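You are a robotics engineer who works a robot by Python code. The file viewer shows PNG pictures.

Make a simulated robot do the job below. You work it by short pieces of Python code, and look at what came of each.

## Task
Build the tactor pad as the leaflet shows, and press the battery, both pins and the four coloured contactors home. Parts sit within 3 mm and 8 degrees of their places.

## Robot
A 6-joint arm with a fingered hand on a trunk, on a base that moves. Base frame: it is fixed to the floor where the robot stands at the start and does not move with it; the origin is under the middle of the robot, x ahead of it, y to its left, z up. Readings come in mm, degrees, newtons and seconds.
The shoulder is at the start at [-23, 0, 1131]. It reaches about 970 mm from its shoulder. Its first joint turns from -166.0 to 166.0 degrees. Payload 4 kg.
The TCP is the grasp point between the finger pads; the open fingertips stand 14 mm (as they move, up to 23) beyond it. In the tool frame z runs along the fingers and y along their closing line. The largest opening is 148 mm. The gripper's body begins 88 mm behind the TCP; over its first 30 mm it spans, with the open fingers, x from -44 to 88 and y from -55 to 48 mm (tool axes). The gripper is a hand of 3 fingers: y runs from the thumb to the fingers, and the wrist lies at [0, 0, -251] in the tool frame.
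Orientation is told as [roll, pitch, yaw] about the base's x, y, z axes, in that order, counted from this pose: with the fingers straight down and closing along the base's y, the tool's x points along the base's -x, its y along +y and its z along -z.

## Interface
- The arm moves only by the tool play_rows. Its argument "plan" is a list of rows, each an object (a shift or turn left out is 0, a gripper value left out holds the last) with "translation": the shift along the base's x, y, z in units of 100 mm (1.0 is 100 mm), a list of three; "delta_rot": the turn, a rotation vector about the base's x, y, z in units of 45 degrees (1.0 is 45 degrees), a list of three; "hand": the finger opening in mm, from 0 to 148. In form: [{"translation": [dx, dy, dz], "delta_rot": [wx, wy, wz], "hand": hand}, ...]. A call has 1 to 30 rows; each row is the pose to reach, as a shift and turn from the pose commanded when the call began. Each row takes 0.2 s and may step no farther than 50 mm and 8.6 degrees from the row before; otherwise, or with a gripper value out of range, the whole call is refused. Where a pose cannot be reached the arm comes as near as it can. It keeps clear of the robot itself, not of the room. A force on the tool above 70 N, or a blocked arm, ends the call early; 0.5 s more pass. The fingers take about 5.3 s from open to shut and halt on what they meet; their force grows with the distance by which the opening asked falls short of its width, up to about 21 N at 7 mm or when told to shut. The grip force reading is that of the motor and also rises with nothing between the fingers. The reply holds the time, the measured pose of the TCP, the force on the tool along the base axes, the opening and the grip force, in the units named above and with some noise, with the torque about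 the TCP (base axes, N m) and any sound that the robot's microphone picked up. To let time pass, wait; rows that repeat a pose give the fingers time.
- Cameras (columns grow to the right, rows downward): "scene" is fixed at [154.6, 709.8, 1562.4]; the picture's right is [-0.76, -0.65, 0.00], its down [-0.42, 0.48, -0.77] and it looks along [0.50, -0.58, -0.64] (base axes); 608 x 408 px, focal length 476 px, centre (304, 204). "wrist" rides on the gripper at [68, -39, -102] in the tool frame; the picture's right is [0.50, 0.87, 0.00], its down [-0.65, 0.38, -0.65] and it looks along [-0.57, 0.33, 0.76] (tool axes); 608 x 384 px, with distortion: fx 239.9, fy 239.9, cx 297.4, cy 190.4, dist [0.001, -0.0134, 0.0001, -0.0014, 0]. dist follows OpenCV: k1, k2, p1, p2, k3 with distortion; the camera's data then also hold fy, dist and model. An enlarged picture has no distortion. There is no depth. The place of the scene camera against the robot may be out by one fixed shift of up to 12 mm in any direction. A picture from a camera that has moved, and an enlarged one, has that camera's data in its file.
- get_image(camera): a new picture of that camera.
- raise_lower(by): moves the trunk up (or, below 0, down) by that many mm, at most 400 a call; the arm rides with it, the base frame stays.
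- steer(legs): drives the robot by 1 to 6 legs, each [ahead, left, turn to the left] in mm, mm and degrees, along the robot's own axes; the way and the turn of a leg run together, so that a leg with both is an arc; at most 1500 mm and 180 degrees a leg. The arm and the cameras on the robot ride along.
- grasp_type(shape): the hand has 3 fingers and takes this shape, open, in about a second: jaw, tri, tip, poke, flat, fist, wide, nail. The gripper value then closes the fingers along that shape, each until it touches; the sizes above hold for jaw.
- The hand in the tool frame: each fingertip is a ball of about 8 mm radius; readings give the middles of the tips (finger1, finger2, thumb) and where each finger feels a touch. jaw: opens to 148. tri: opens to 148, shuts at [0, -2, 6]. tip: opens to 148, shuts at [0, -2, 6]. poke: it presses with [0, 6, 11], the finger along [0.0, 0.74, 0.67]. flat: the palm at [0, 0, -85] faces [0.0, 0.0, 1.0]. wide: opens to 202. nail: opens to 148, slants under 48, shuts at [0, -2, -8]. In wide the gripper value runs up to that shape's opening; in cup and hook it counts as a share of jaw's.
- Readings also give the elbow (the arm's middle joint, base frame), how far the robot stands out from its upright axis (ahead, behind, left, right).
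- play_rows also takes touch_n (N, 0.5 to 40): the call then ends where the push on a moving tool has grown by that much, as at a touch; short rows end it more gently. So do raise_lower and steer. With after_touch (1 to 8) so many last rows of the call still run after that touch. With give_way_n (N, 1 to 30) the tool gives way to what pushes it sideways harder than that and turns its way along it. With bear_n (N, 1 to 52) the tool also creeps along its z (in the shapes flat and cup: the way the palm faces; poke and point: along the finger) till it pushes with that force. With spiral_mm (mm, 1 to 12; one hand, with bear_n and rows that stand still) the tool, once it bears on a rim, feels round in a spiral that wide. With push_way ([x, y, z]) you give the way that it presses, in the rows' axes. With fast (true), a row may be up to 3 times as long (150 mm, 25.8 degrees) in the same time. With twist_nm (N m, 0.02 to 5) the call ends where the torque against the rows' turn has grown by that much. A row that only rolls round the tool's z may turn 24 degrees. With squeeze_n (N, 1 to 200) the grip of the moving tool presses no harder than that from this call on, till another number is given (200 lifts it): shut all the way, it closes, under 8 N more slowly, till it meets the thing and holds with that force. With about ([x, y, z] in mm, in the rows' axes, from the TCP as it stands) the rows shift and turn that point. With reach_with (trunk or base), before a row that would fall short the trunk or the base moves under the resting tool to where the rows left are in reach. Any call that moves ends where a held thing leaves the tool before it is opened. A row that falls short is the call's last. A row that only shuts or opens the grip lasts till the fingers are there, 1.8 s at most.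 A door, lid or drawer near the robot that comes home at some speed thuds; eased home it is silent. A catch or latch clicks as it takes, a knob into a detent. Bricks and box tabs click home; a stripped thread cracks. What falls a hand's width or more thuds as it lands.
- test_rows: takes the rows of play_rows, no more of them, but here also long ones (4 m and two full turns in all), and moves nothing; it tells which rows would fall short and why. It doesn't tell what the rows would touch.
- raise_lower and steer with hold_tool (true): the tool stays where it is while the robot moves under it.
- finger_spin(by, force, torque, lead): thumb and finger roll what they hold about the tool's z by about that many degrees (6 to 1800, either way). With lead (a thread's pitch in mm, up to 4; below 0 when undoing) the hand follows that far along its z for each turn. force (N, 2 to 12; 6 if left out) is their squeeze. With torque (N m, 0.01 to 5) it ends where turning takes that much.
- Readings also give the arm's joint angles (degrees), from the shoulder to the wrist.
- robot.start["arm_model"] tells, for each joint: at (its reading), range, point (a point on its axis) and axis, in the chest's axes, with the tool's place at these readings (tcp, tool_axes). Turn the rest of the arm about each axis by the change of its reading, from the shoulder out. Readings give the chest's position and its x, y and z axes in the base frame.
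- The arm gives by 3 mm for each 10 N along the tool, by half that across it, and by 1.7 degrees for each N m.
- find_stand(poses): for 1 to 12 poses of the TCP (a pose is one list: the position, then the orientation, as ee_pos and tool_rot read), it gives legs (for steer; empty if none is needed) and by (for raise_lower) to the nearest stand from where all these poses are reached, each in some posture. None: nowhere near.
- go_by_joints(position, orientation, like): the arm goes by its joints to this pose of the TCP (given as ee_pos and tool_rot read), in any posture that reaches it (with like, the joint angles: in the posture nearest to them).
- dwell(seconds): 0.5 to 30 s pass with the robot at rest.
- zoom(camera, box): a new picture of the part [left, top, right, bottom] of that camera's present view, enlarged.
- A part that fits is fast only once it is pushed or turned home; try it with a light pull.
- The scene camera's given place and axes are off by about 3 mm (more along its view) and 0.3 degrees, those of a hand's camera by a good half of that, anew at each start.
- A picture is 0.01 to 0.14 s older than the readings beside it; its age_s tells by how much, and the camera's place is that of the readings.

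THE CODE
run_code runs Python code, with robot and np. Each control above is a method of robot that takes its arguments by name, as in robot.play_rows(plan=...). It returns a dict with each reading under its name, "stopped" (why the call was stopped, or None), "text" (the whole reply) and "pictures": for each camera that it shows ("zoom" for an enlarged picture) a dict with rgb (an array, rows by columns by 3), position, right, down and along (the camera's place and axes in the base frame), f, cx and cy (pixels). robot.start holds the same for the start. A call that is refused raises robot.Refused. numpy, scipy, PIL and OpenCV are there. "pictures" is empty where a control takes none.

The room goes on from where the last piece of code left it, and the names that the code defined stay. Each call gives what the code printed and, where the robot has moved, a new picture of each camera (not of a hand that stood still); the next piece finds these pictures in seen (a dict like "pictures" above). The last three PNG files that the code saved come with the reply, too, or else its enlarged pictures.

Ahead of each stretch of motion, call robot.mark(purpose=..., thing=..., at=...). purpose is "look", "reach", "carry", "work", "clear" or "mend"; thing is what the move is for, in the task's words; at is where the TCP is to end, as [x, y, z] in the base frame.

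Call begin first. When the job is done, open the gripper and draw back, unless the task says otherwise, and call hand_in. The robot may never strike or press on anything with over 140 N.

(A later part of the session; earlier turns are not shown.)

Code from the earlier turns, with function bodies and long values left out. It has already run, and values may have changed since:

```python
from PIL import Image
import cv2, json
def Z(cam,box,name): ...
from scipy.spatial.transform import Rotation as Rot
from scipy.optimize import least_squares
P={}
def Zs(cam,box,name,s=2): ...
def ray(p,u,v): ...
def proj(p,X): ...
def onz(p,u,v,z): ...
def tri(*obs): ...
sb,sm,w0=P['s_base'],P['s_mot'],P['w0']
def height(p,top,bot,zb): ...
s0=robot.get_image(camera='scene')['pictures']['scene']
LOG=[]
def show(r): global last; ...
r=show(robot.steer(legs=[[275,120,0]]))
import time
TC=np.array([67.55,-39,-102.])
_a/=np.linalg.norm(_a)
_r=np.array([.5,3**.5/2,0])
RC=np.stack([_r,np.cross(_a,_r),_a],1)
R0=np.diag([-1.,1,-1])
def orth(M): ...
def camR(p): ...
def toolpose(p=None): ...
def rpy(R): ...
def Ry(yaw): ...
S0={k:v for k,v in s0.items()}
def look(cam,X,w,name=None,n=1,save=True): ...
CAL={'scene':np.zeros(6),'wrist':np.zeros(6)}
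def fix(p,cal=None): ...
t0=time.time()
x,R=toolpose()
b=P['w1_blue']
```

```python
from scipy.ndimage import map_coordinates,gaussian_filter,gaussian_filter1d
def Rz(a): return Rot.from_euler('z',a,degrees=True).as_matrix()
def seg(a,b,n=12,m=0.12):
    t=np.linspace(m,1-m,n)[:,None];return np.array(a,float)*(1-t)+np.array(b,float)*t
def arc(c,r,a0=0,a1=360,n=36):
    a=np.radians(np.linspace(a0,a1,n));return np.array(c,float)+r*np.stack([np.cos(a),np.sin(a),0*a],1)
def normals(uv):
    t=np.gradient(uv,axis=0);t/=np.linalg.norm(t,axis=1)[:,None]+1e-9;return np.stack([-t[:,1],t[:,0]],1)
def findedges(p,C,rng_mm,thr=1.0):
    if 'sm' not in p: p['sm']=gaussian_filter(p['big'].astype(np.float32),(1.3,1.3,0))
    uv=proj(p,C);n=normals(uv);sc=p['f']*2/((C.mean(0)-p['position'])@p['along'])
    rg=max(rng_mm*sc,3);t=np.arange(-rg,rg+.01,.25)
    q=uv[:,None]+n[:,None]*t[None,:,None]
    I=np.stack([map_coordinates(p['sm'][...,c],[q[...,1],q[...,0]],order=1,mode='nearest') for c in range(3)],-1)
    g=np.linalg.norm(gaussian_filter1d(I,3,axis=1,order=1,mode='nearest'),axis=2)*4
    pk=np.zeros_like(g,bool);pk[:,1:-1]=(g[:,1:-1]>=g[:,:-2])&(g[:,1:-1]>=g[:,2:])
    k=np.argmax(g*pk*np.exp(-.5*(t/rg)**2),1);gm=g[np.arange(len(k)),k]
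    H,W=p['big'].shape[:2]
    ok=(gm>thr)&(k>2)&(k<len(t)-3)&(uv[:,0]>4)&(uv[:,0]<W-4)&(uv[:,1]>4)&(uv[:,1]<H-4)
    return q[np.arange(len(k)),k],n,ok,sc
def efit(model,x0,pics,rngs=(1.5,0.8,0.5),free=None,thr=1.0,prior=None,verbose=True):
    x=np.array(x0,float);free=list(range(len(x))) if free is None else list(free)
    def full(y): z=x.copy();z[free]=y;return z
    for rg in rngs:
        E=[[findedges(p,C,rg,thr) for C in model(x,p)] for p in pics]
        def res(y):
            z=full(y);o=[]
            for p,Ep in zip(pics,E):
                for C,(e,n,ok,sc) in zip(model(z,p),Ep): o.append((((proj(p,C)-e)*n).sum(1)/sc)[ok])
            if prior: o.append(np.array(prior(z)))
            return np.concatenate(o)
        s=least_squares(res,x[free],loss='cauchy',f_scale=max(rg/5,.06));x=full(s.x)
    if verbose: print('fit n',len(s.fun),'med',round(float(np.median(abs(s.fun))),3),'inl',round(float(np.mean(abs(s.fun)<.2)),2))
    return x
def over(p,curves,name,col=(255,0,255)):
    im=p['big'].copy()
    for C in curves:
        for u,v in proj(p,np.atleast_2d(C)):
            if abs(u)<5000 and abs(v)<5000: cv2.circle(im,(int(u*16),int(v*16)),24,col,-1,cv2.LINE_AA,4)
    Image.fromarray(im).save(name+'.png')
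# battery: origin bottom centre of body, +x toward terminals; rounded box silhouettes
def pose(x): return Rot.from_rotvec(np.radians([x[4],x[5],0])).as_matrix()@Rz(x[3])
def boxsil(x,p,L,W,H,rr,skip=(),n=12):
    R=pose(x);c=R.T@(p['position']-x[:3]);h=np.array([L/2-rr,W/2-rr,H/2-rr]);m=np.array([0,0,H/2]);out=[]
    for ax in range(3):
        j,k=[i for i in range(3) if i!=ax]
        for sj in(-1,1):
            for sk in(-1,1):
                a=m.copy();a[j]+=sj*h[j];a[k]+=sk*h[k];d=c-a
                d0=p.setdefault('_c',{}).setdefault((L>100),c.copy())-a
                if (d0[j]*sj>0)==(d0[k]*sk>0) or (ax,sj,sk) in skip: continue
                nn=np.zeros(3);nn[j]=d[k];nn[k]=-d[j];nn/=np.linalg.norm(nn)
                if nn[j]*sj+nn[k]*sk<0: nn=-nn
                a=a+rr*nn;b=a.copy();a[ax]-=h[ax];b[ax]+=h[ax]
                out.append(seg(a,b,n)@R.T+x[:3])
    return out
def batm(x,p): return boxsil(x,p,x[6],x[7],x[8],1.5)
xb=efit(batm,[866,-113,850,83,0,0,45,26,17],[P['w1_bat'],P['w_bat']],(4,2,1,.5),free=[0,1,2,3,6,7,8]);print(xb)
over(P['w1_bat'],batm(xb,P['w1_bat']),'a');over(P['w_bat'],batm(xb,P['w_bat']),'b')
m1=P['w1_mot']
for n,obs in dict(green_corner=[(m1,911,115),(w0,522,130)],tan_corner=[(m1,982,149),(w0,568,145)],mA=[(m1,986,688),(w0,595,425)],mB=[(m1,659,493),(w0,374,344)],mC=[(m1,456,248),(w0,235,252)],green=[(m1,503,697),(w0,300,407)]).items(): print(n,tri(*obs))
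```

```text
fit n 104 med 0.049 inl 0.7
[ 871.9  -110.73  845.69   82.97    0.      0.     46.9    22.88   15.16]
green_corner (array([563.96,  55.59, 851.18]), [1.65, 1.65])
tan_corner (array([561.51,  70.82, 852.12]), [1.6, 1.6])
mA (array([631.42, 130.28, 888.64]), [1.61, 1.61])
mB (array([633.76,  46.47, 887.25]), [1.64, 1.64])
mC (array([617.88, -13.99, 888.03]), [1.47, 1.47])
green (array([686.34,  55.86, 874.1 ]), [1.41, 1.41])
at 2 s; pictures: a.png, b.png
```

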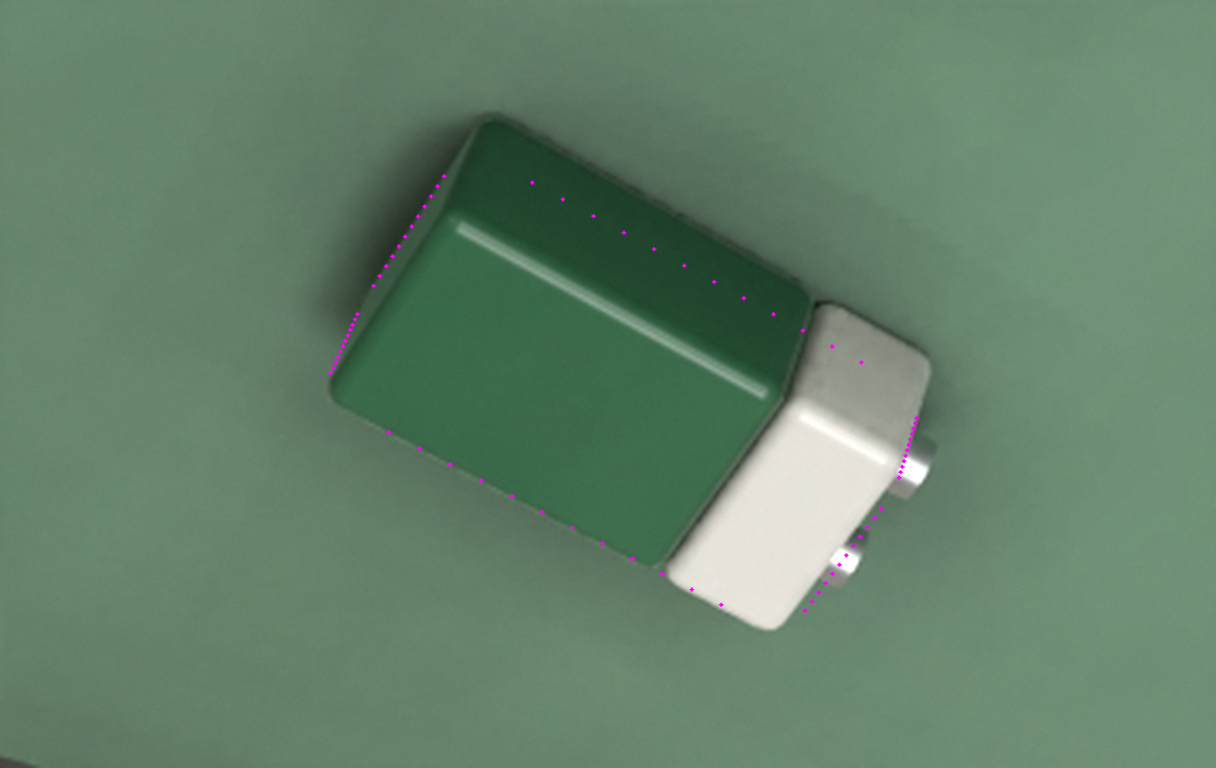

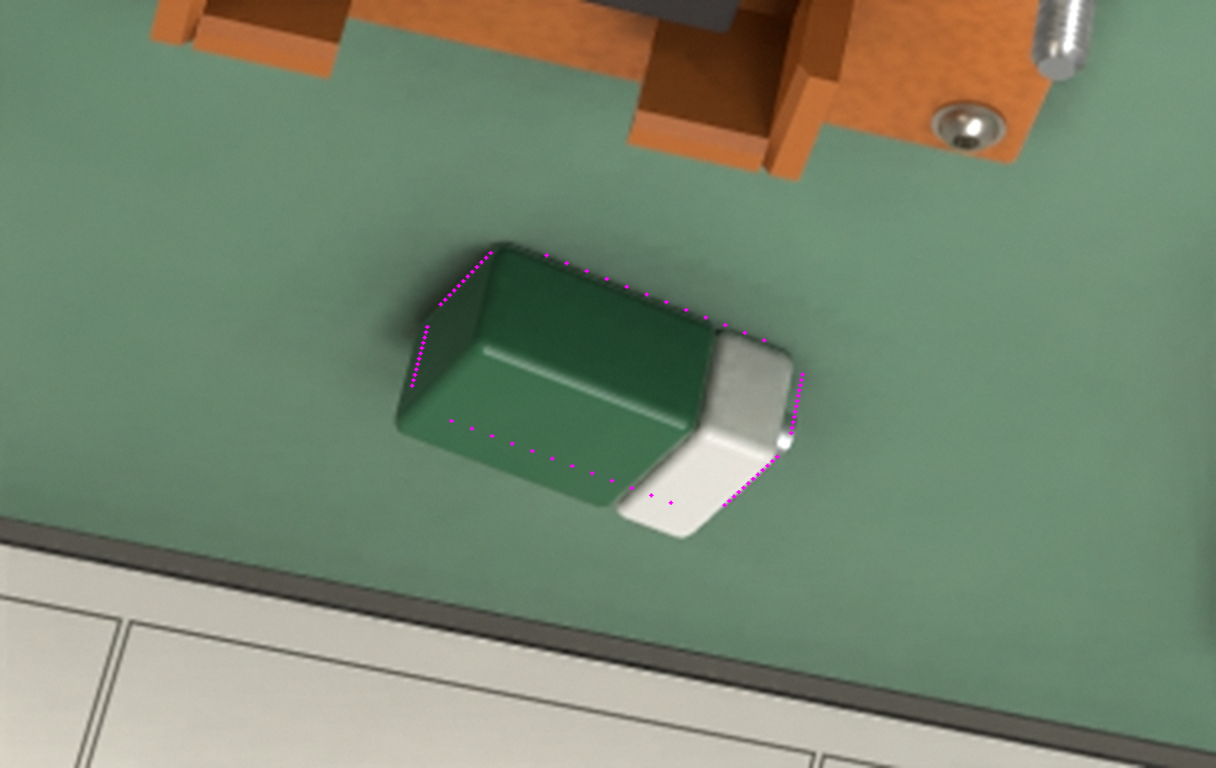

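```python
xb=efit(batm,[866,-111,850,83,0,0,45,26,17],[P['w1_bat']],(3,1.5,.7),free=[0,1,3]);print(xb)
def state():
    x,R=toolpose();return x,R
YAW=[0.0]
def curyaw(R):
    y=rpy(R)[2];return y+360*round((YAW[0]-y)/360)
def rounded(W,rad):
    W=[np.array(w,float) for w in W];out=[W[0]]
    for i in range(1,len(W)-1):
        a,b,c=W[i-1],W[i],W[i+1];la,lc=np.linalg.norm(a-b),np.linalg.norm(c-b)
        if la<1e-6 or lc<1e-6: continue
        p0=b+(a-b)*min(rad/la,.5);p1=b+(c-b)*min(rad/lc,.5)
        out+=[(1-t)**2*p0+2*t*(1-t)*b+t*t*p1 for t in np.linspace(0,1,20)]
    out.append(W[-1]);out=np.array(out)
    s=np.r_[0,np.cumsum(np.linalg.norm(np.diff(out,axis=0),axis=1)+1e-9)]
    q=np.linspace(0,s[-1],600);return np.stack([np.interp(q,s,out[:,k]) for k in range(3)],1),q
def mkplan(pos,yaw=None,hand=None,via=(),tilt=(0,0),step=38,dstep=8.2,rad=70,turn=(0,0),hand_at=0,slow=6,nmin=2,st=None,hold=0):
    x0,Rc=st or state();y0=curyaw(Rc);yaw=YAW[0] if yaw is None else yaw
    t0=Rot.from_matrix(Rc@Ry(y0).T).as_rotvec();t1=np.radians([tilt[0],tilt[1],0])
    X,s=rounded([x0,*via,pos],rad);L=s[-1]
    f=np.clip((s-turn[0])/max(L-turn[0]-turn[1],1e-9),0,1)
    ang=np.hypot(yaw-y0,np.degrees(np.linalg.norm(t1-t0)))
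    v=np.minimum(step,np.sqrt(slow**2+2*9*np.minimum(s,L-s)))
    dt=np.maximum(np.diff(s)/v[1:],np.diff(f)*ang/dstep);T=np.r_[0,np.cumsum(dt)]
    n=max(int(np.ceil(T[-1])),nmin);rows=[]
    for k in range(1,n+1):
        tt=T[-1]*k/n;xx=np.array([np.interp(tt,T,X[:,j]) for j in range(3)]);ff=np.interp(tt,T,f)
        Rk=Rot.from_rotvec(t0+(t1-t0)*ff).as_matrix()@Ry(y0+(yaw-y0)*ff)
        rows.append([xx,Rk,hand if hand is not None and np.interp(tt,T,s)>=hand_at else None])
    rows+=[rows[-1]]*hold
    return rows,x0,Rc,yaw
def torows(rows,x0,Rc):
    o=[]
    for xx,Rk,h in rows:
        d=dict(translation=[float(a) for a in (xx-x0)/100],delta_rot=[float(a) for a in Rot.from_matrix(Rk@Rc.T).as_rotvec(degrees=True)/45])
        if h is not None: d['hand']=float(h)
        o.append(d)
    return o
def go(pos,yaw=None,hand=None,test=False,opt={},**k):
    rows,x0,Rc,yaw=mkplan(pos,yaw,hand,**k)
    idx=sorted(set(np.linspace(0,len(rows)-1,min(30,len(rows))).round().astype(int)))
    t=robot.test_rows(plan=torows([rows[i] for i in idx],x0,Rc))['text']
    if test or 'would fall short: row' in t: print(len(rows),'rows; NOT MOVED;',t);return None
    while rows:
        ch,rows=rows[:30],rows[30:]
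        r=robot.play_rows(plan=torows(ch,x0,Rc),**opt);x0,Rc=ch[-1][:2]
        if r['stopped']: break
    YAW[0]=yaw;show(r);x,R=state();print('TCP',x,rpy(R),'err',x-np.array(pos));return r
ax=Rz(xb[3])[:,0]
gb=xb[:3]-6*ax
go([gb[0],gb[1],915],xb[3]-90,56,via=[[gb[0]-25,gb[1],985]],test=True)
```

```text
fit n 72 med 0.061 inl 0.82
[ 865.04 -111.2   850.     82.61    0.      0.     45.     26.     17.  ]
12 rows; NOT MOVED; every row is in reach
fingertips at the last pose, as now bent (base frame): [[799.0, -70.0, 908.0], [940.0, -88.0, 908.0], [854.0, -201.0, 908.0]]
at 2 s; pictures: scene, wrist, 051_zoom.png
```

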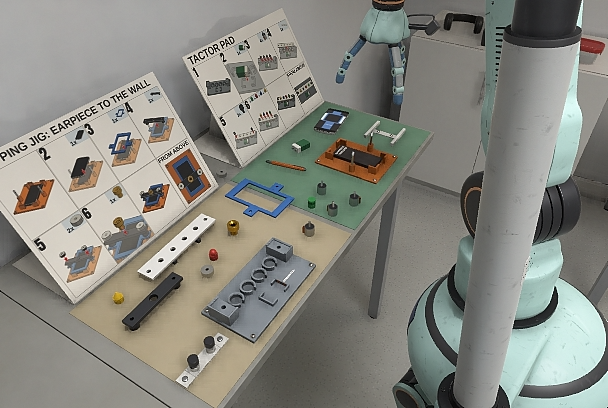

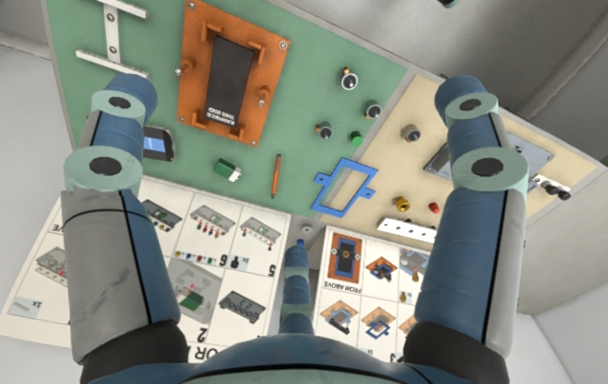

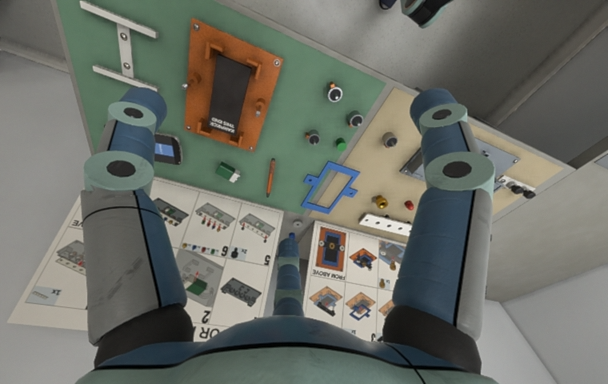

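```python
def wcam():
    return robot.get_image(camera='wrist')['pictures']['wrist']
def state(): return toolpose(wcam())
robot.mark(purpose='reach',thing='battery',at=[float(gb[0]),float(gb[1]),869])
r=go([gb[0],gb[1],910],xb[3]-90,56,via=[[gb[0]-25,gb[1],985]],step=24)
p=look('wrist',xb[:3]+[0,0,8],110,'w2_bat')
p=look('scene',xb[:3]+[0,0,110],420,'s2_hand')
```

```text
time: 6.0 | ee_pos: [866.8, -119.7, 910.0] | tool_rot: [-0.3, 0.0, -7.3] | force: [0.0, -1.2, -0.8] | ft_torque: [0.02, 0.0, 0.03] | grip_width: 56.1 | finger_force: 0.1 | shape: jaw | fingertips: [[30.9, 17.5, 5.8], [-32.1, 17.5, 5.8], [-0.3, -36.2, 5.7]] | joint angles: [21.6, 50.6, 0.0, 62.8, 2.8, 59.8, -105.5] | joints allow a turn about the tool's z of: [270.0, -60.0] | robot x, y, heading: [280.7, 121.4, -0.1]
TCP [ 866.47 -117.89  909.46] [-0.27  0.13 -7.33] err [ 2.2  -0.74 -0.54]
at 6 s; pictures: scene, wrist, w2_bat.png, s2_hand.png
```

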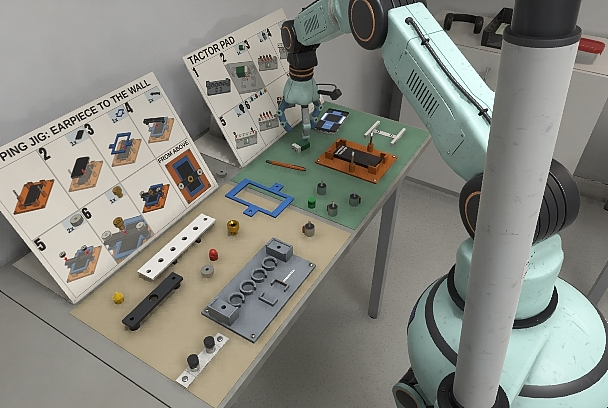

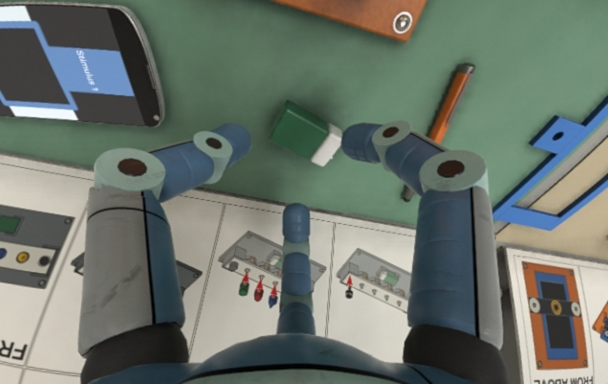

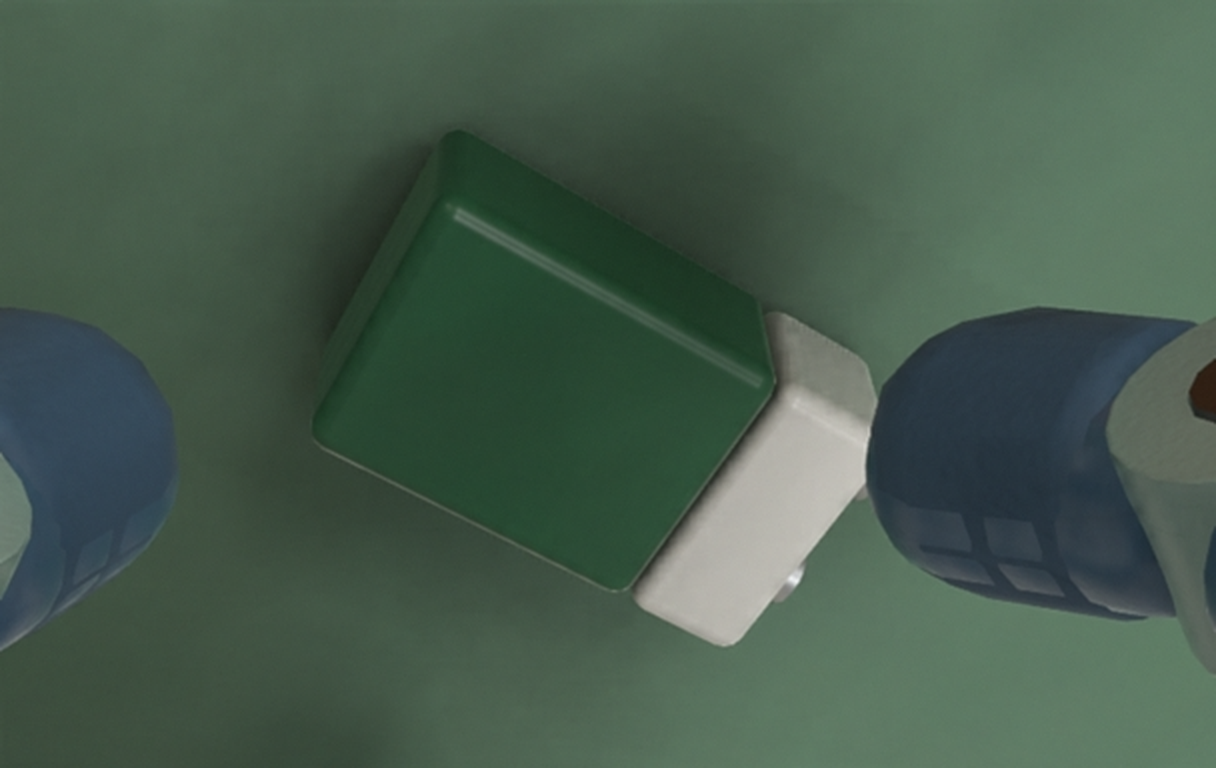

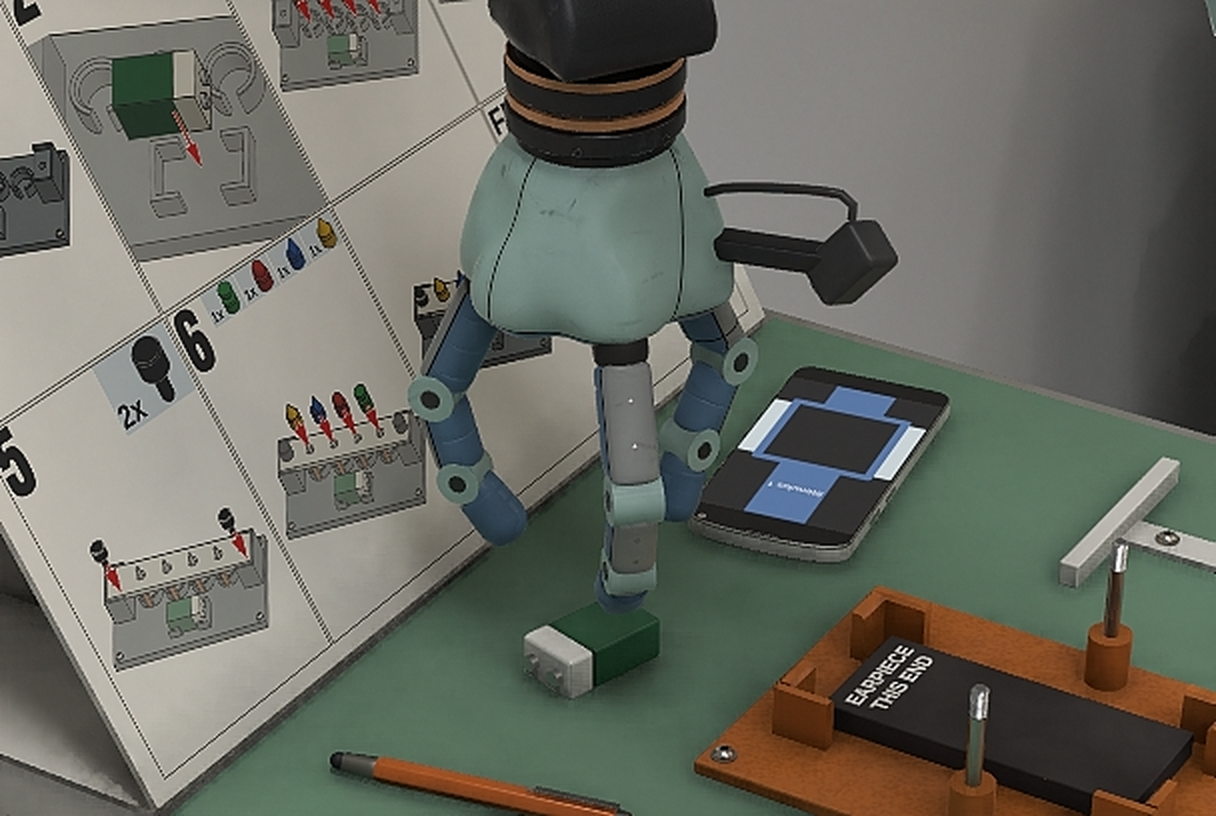

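```python
Zs('wrist',[0,205,100,290],'a',2)
Zs('wrist',[215,255,290,310],'b',1)
xb2=efit(batm,xb,[P['w2_bat']],(3,1.5,.7,.3),free=[0,1,3]);print(xb2)
xb3=efit(batm,xb2,[P['w2_bat'],P['w1_bat']],(1.5,.7,.3),free=[0,1,2,3,6,7,8]);print(xb3)
over(P['w2_bat'],batm(xb3,P['w2_bat']),'c')
look('wrist',[805,-70,856],120,'w2_jig',save=False)
look('wrist',[866,-118,904],120,'w2_tips',save=False)
look('wrist',[850,60,856],200,'w2_frame',save=False)
```

```text
fit n 61 med 0.058 inl 0.67
[ 866.59 -111.32  850.     82.77    0.      0.     45.     26.     17.  ]
fit n 125 med 0.065 inl 0.9
[ 866.65 -111.08  848.19   82.8     0.      0.     45.51   24.92   17.63]
at 6 s; pictures: a.png, b.png, c.png
```

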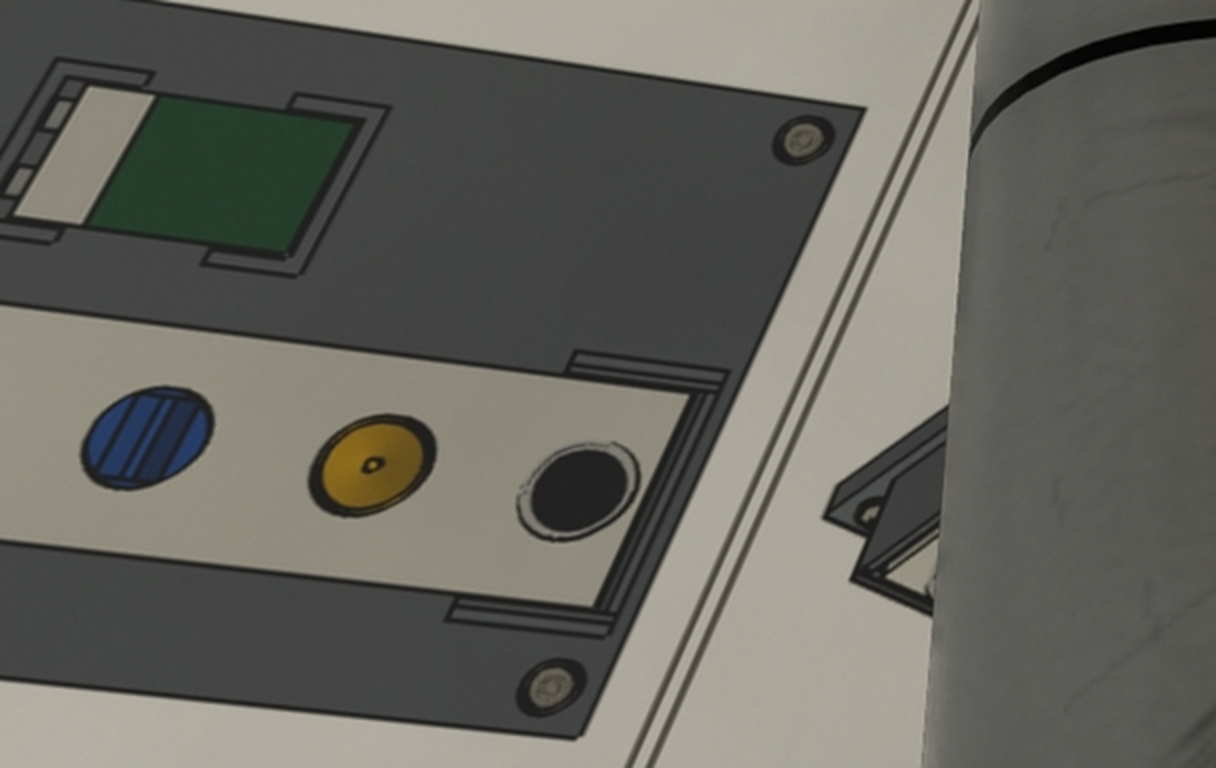

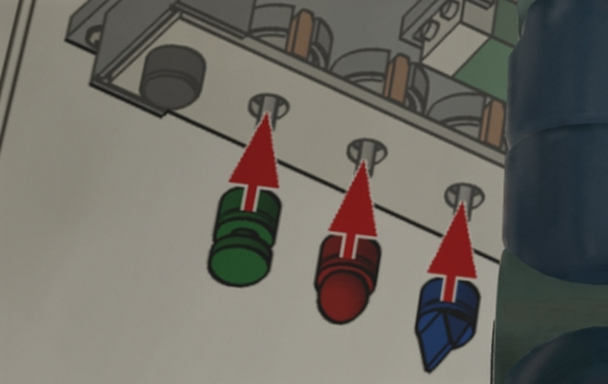

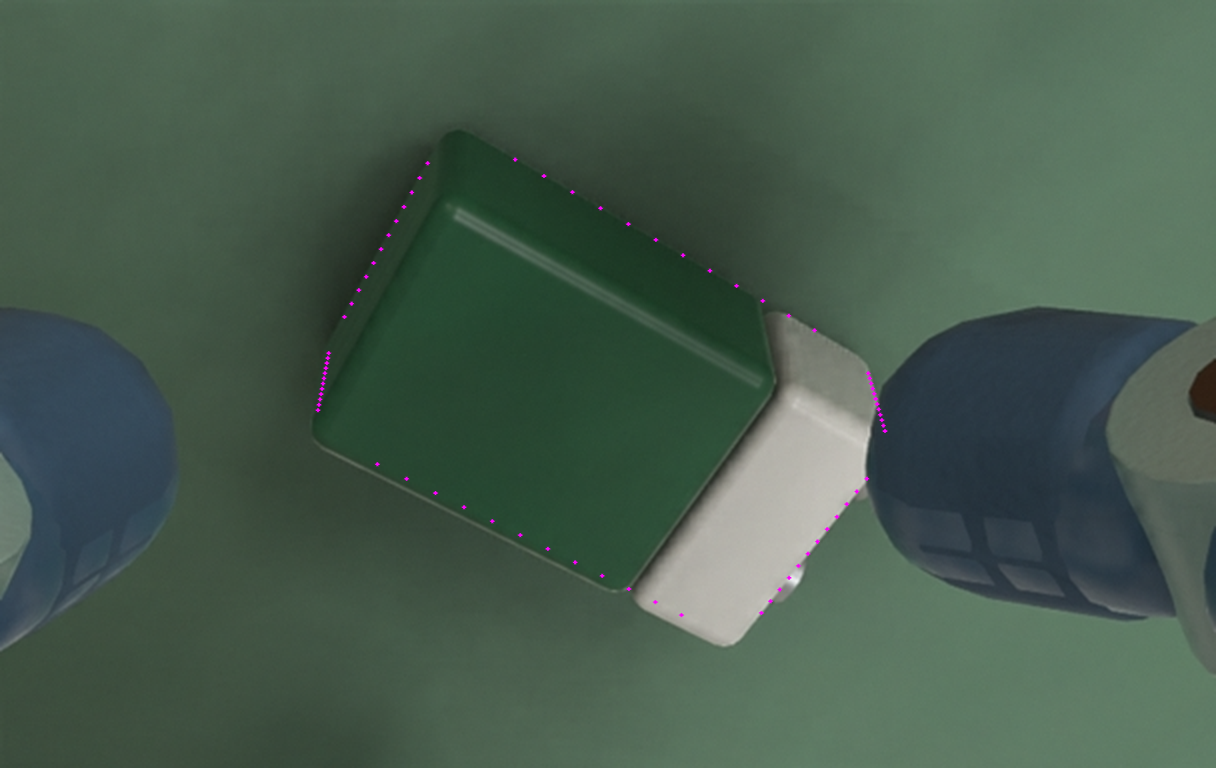

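```python
def sph(p,c,r,n=48):
    d=np.array(c)-p['position'];D=np.linalg.norm(d);d/=D;a=np.cross(d,p['down']);a/=np.linalg.norm(a);b=np.cross(d,a)
    t=np.linspace(0,2*np.pi,n);return c-d*r*r/D+r*np.sqrt(1-r*r/D/D)*(np.outer(np.cos(t),a)+np.outer(np.sin(t),b))
p=P['w2_tips'];x,R=toolpose(p)
tips=[x+R@np.array(t) for t in last['fingertips']]
over(p,[sph(p,t,8) for t in tips]+tips,'a')
p=look('scene',[866,-118,895],150,'s2_tips',n=3,save=False)
over(p,[sph(p,t,8) for t in tips]+tips+batm(xb2,p),'b')
```

```text
at 6 s; pictures: a.png, b.png
```

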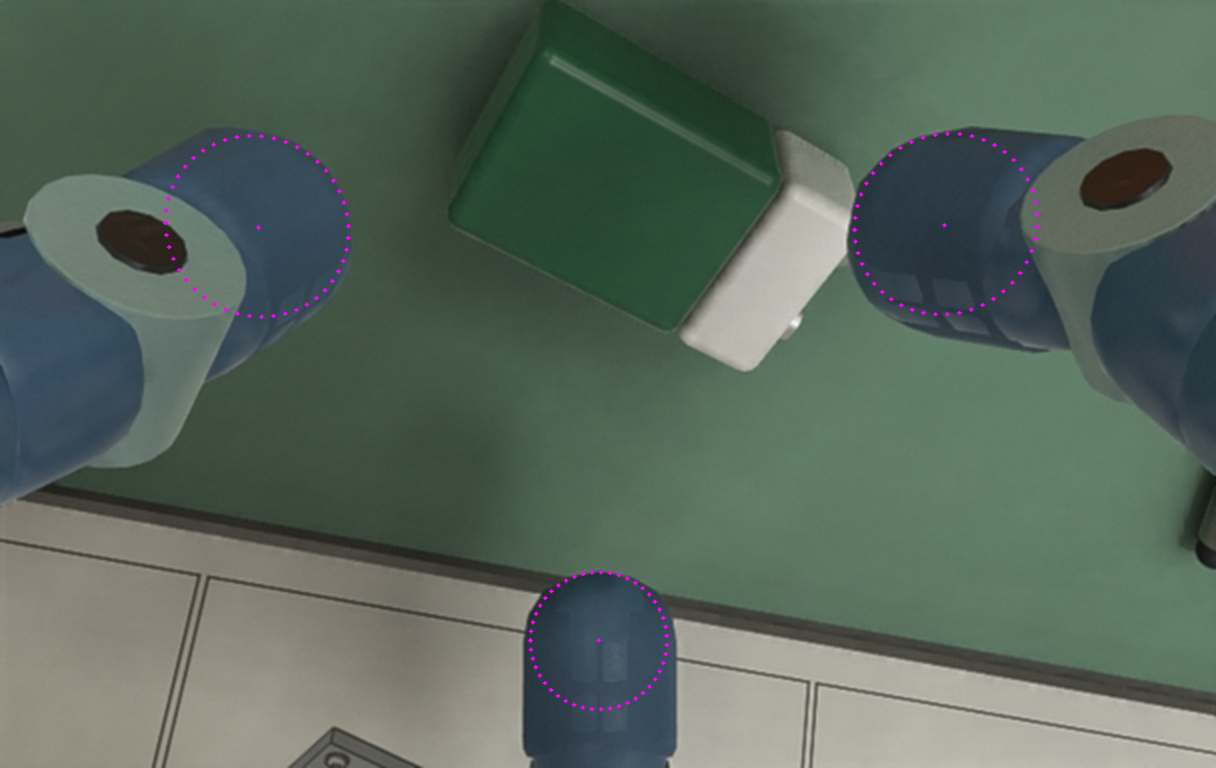

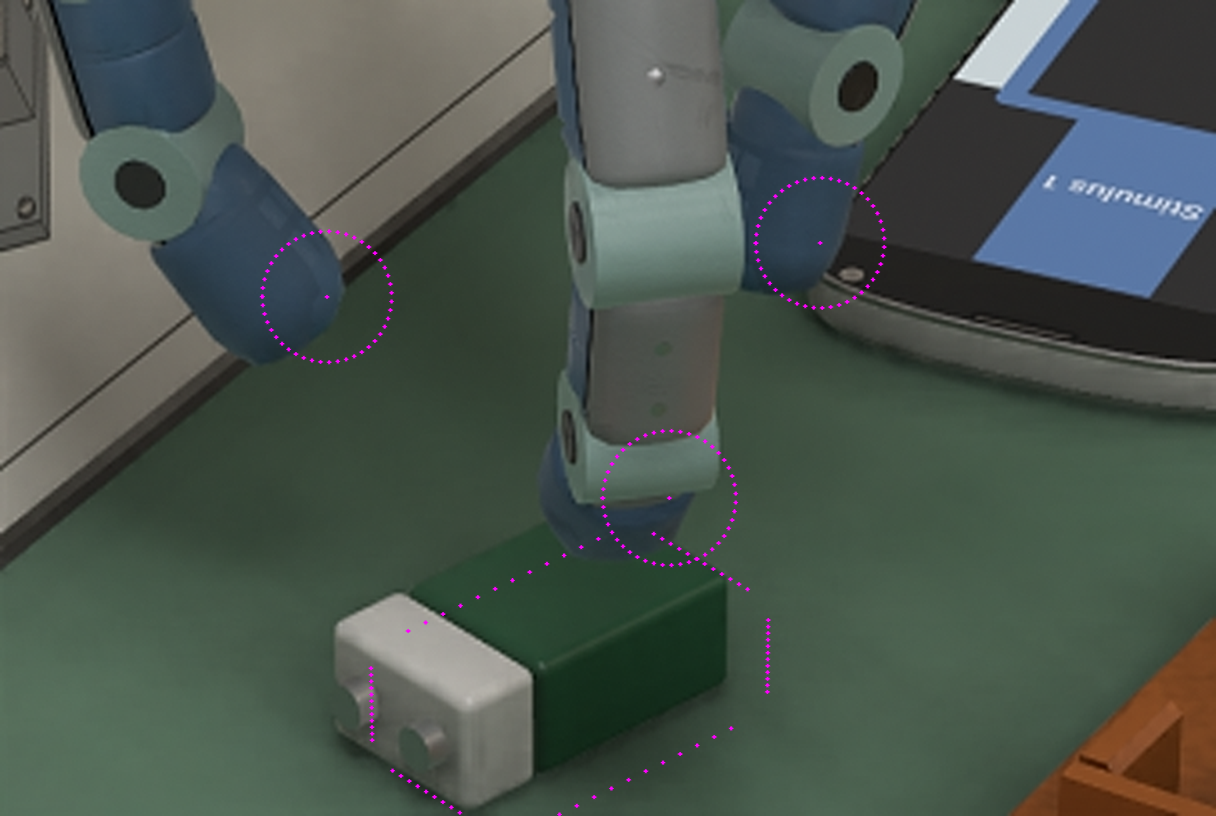

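```python
pw,ps=P['w2_tips'],P['s2_tips'];x,R=toolpose(pw)
def disc(i,side,q,x,R):
    a=np.radians([30,150,270][i]);e=np.array([np.cos(a),np.sin(a),0]);n=np.array([-np.sin(a),np.cos(a),0])
    return x+R@(e*q[0]+n*side*q[1]+[0,0,q[2]])
obs=[(pw,2,1,(141,241)),(pw,0,-1,(1126,179)),(ps,1,-1,(139,183)),(ps,0,1,(569,435)),(ps,2,1,(857,82))]
def res(q):
    cal={'scene':np.r_[q[3:6],0,0,0],'wrist':np.zeros(6)};fix(ps,cal)
    return np.r_[np.concatenate([proj(p,disc(i,s,q,x,R))-uv for p,i,s,uv in obs]),q[3:6]/5]
s=least_squares(res,[48,10,-10,0,0,0]);print(s.x,s.fun)
CAL['scene'][:3]=s.x[3:6]
for p in P.values(): fix(p)
xb4=efit(batm,[865,-112,853,82.8,0,0,45,26,17],[P['w2_bat'],ps,P['s_bat']],(2,1.2,.7,.4),free=[0,1,2,3]);print(xb4)
xb5=efit(batm,xb4,[P['w2_bat'],ps,P['s_bat']],(1,.5,.3),free=[0,1,2,3,6,7,8]);print(xb5)
def over2(ps_,fn,name):
    ims=[]
    for p in ps_:
        over(p,fn(p),'_t');ims.append(np.array(Image.open('_t.png'))[:768,208:1008])
    import os;os.remove('_t.png');Image.fromarray(np.hstack(ims)).save(name+'.png')
over2([P['w2_bat'],P['s_bat']],lambda p:batm(xb5,p),'a')
```

```text
[ 46.89   5.24  -9.69  22.89 -39.64 -29.29] [-29.33 -31.9  -25.87  30.1   -0.46  -7.26   1.08  -5.95  -0.63  13.56   4.58  -7.93  -5.86]
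Traceback (most recent call last):
  File "code20", line 12, in <module>
    for p in P.values(): fix(p)
                         ~~~^^^
  File "code14", line 36, in fix
    c=(cal or CAL)[p['cam']];raw=p['raw'];R=camR(raw)
                   ~^^^^^^^
KeyError: 'cam'
at 6 s; pictures: none, as the robot has not moved
```

```python
for k in [k for k in P if 'cam' not in P[k]]: del P[k]
def res(q):
    cal={'scene':np.r_[q[3:6],0,0,0],'wrist':np.zeros(6)};fix(ps,cal)
    return np.r_[np.concatenate([proj(p,disc(i,s,q[6:] if i==2 else q,x,R))-uv for p,i,s,uv in obs]),q[3:6]/3]
s=least_squares(res,[48,10,-10,0,0,0,48,10,-10]);print(s.x,s.fun)
CAL['scene'][:3]=s.x[3:6]
for p in P.values(): fix(p)
xb4=efit(batm,[865,-112,853,82.8,0,0,45,26,17],[P['w2_bat'],ps,P['s_bat']],(2,1.2,.7,.4),free=[0,1,2,3]);print(xb4)
xb5=efit(batm,xb4,[P['w2_bat'],ps,P['s_bat']],(1,.5,.3),free=[0,1,2,3,6,7,8]);print(xb5)
import os
def draw(p,curves,col=(255,0,255)):
    im=p['big'].copy()
    for C in curves:
        for u,v in proj(p,np.atleast_2d(C)):
            if abs(u)<5000 and abs(v)<5000: cv2.circle(im,(int(u*16),int(v*16)),24,col,-1,cv2.LINE_AA,4)
    return im
def over2(ps_,fn,name,w=700):
    Image.fromarray(np.hstack([draw(p,fn(p))[p['big'].shape[0]//2-384:][:768,608-w//2:608+w//2] for p in ps_])).save(name+'.png')
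over2([P['w2_bat'],P['s_bat']],lambda p:batm(xb5,p),'a')
```

```text
[ 49.28   7.49 -10.89  -1.19  -9.59  -5.41  43.77   8.07 -15.98] [ 0.04 -0.75  1.5   0.    2.11  0.95 -0.95 -0.19 -1.03 -0.75 -0.4  -3.2  -1.8 ]
fit n 176 med 0.136 inl 0.66
[ 865.11 -112.3   852.52   81.06    0.      0.     45.     26.     17.  ]
fit n 182 med 0.056 inl 0.87
[ 865.12 -112.54  852.91   82.79    0.      0.     45.56   25.36   16.44]
at 6 s; pictures: a.png
```

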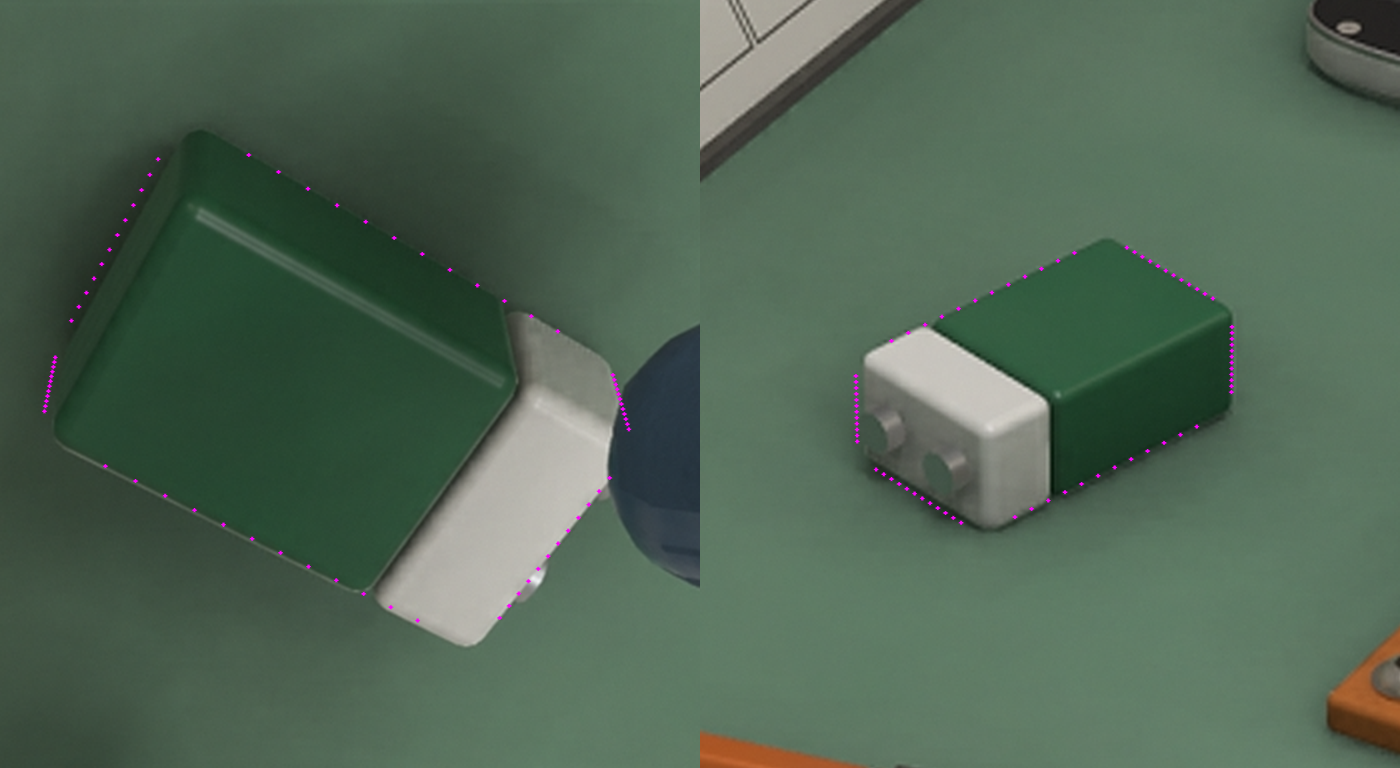

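```python
ax=Rz(82.8)[:,0]
gb=np.array([865.15,-112.3,870.3])-7.2*ax
r=go(gb,-7.2,46,step=20)
p=look('wrist',gb-[0,0,8],110,'w3_bat')
p=look('scene',gb-[0,0,8],130,'s3_bat',n=3)
```

```text
time: 7.1 | ee_pos: [863.4, -120.1, 870.6] | tool_rot: [0.1, -0.4, -7.2] | force: [0.2, -1.0, 0.0] | ft_torque: [0.0, 0.01, -0.01] | grip_width: 46.2 | finger_force: 0.1 | shape: jaw | fingertips: [[27.0, 15.4, 6.6], [-26.8, 15.1, 5.2], [-0.4, -32.3, 5.7]] | joint angles: [21.8, 53.4, 0.0, 64.3, 3.5, 55.4, -106.3] | joints allow a turn about the tool's z of: [270.0, -60.0] | robot x, y, heading: [280.7, 121.4, -0.1]
TCP [ 863.14 -119.41  871.51] [ 0.13 -0.36 -7.34] err [-1.11  0.04  1.21]
at 7 s; pictures: scene, wrist, w3_bat.png, s3_bat.png
```

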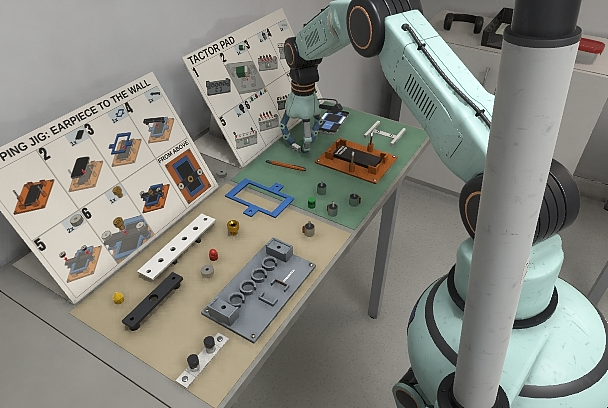

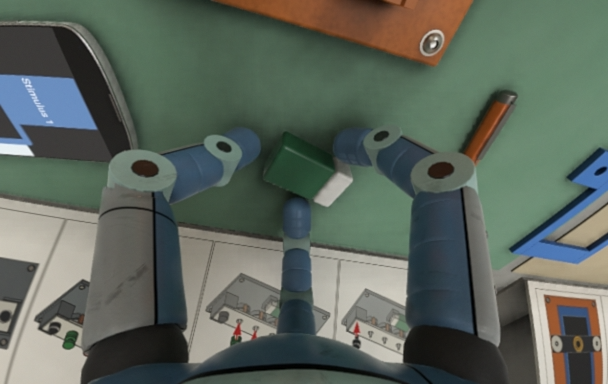

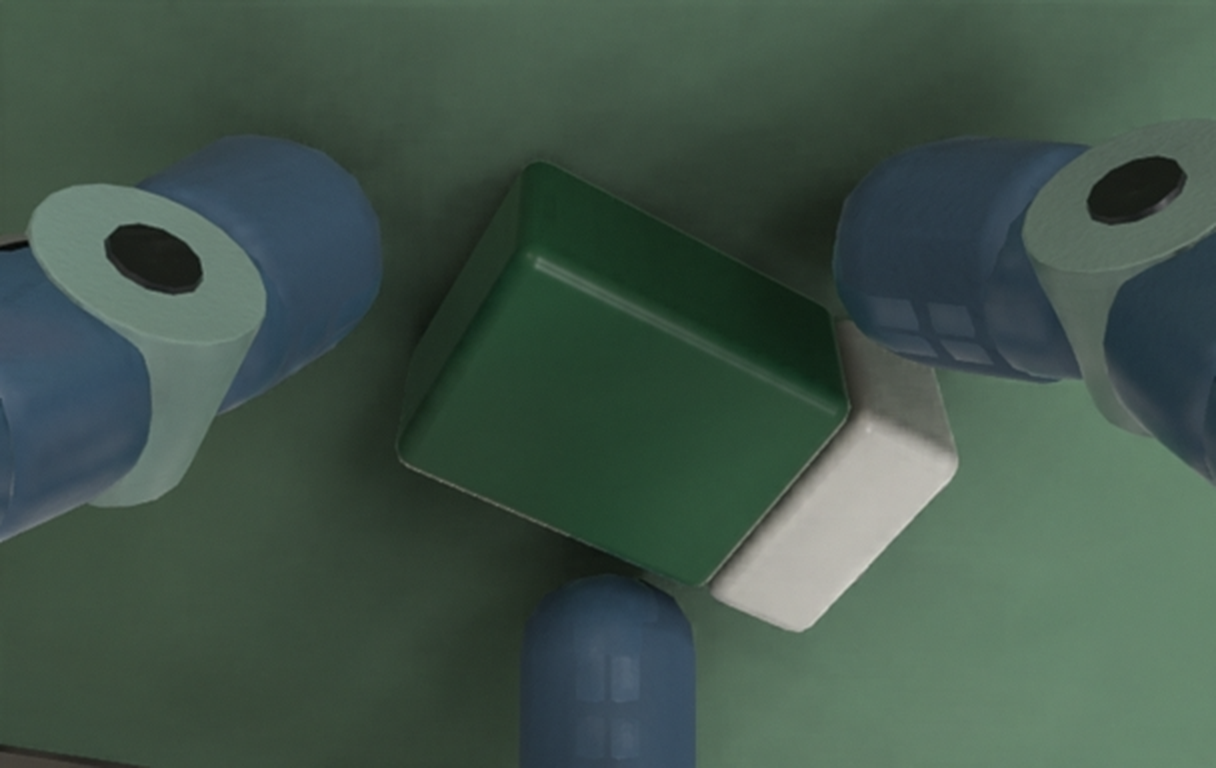

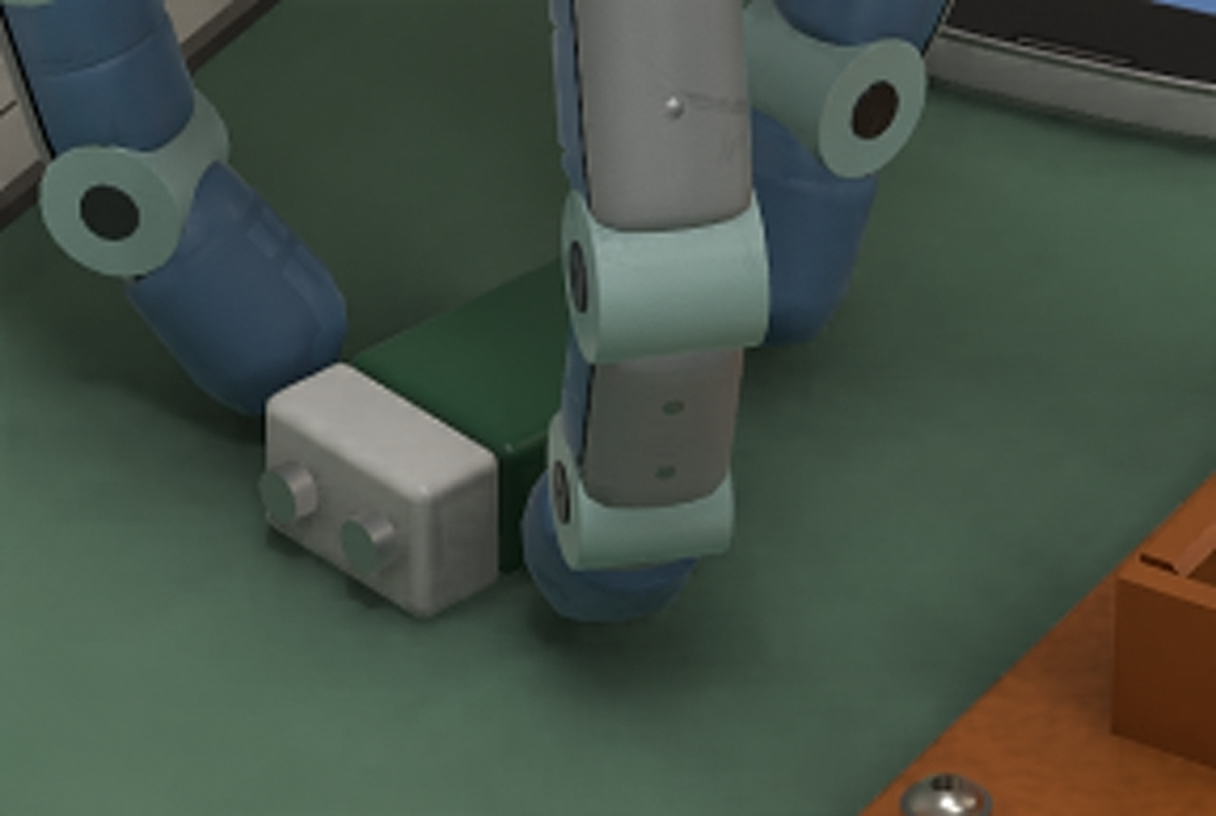

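```python
pw,ps=P['w3_bat'],P['s3_bat'];x,R=toolpose(pw)
obs=[(pw,2,1,(154,259)),(pw,0,-1,(1137,190)),(ps,1,-1,(109,213)),(ps,0,1,(560,491)),(ps,2,1,(875,110))]
s=least_squares(res,[48,10,-10,0,0,0,48,10,-10]);print(s.x,s.fun)
fix(P['s_bat'],{'scene':np.r_[s.x[3:6],0,0,0]})
xb6=efit(batm,[865.1,-112.3,852.7,82.8,0,0,44.7,25.5,16.5],[pw,P['s_bat']],(1.5,1,.5,.3),free=[0,1,2,3]);print(xb6)
xb6=efit(batm,xb6,[pw,P['s_bat']],(.7,.5,.3),free=[0,1,2,3,6,7,8]);print(xb6, R.T@(xb6[:3]-x))
over2([pw,P['s_bat']],lambda p:batm(xb6,p),'a')
```

```text
[ 45.34   7.79 -11.04  -1.65 -10.03  -4.21  39.6    8.43 -15.98] [ 0.06 -0.68  1.48  0.03  2.16  0.49 -1.18  0.2  -0.86 -0.71 -0.55 -3.34 -1.4 ]
fit n 124 med 0.066 inl 0.81
[ 864.23 -112.97  854.44   82.81    0.      0.     44.7    25.5    16.5 ]
fit n 138 med 0.034 inl 0.96
[ 863.94 -112.83  854.71   82.86    0.      0.     44.09   25.21   16.58] [ 0.15  6.58 16.81]
at 7 s; pictures: a.png
```

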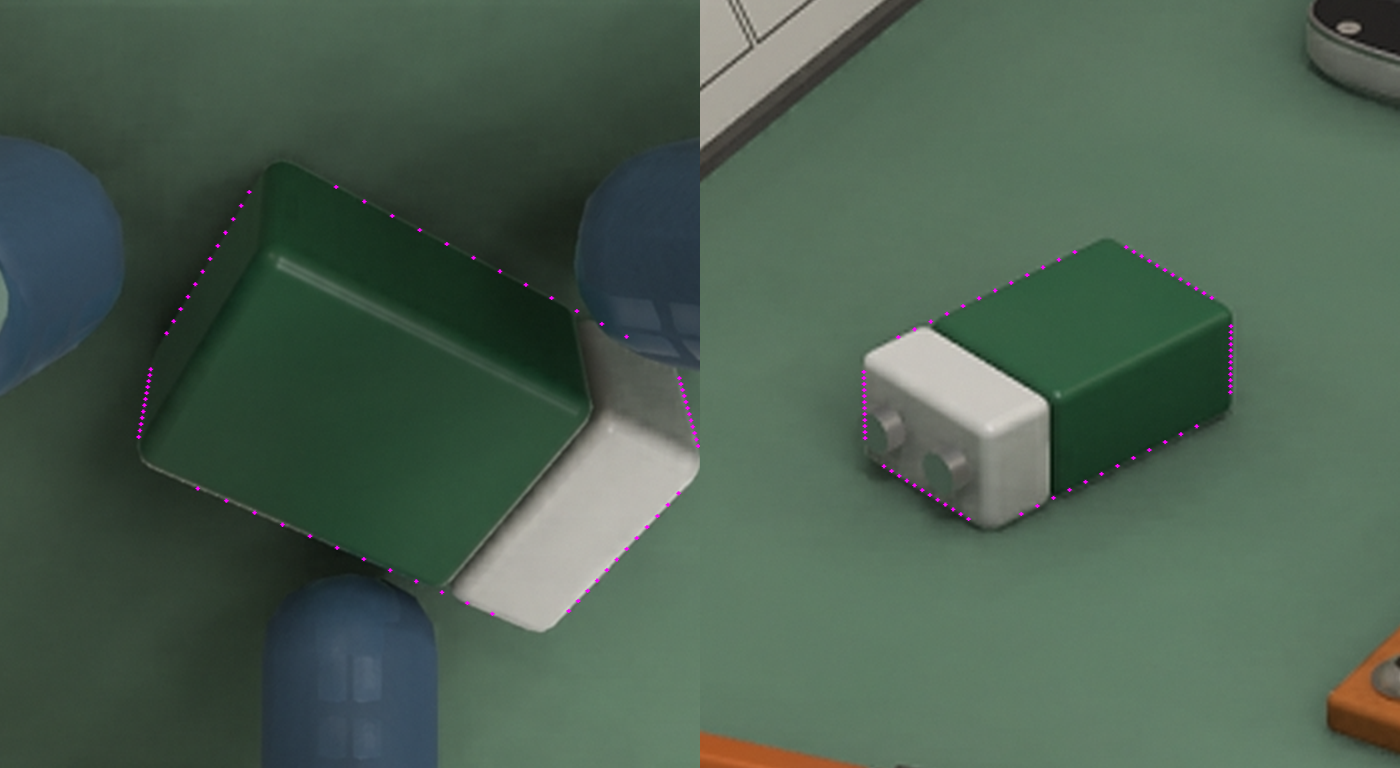

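```python
def grip(h,sq=None,n=1):
    k={} if sq is None else dict(squeeze_n=sq)
    return show(robot.play_rows(plan=[dict(hand=h)]*n,**k))
r=grip(24,12)
p=look('wrist',gb-[0,0,8],110,'w4_bat')
x,R=toolpose(p);print(x,rpy(R))
xb7=efit(batm,xb6,[p],(1.5,1,.5,.3),free=[0,1,2,3,4,5]);print(xb7, R.T@(xb7[:3]-x))
```

```text
time: 8.5 | ee_pos: [863.2, -120.0, 870.7] | tool_rot: [0.1, -0.4, -7.2] | force: [-0.6, 0.1, 0.3] | mean force: [-0.24, 0.04, 0.0] | ft_torque: [0.0, -0.01, -0.03] | grip_width: 30.4 | finger_force: 8.3 | shape: jaw | fingertips: [[19.4, 9.6, 4.9], [-19.0, 9.2, 5.1], [0.3, -19.1, 3.7]] | touch: [[13.0, 9.9, 5.0], [-13.7, 8.9, 4.3], [0.6, -13.1, 4.8]] | joint angles: [21.7, 53.3, 0.0, 64.3, 3.5, 55.3, -106.3] | joints allow a turn about the tool's z of: [270.0, -60.0] | robot x, y, heading: [280.7, 121.4, -0.1]
[ 862.97 -119.34  871.53] [ 0.12 -0.37 -7.36]
fit n 50 med 0.052 inl 0.94
[ 861.92 -112.08  857.81   86.43    3.44    6.97   44.09   25.21   16.58] [ 2.06  7.03 13.72]
at 9 s; pictures: scene, wrist, w4_bat.png
```

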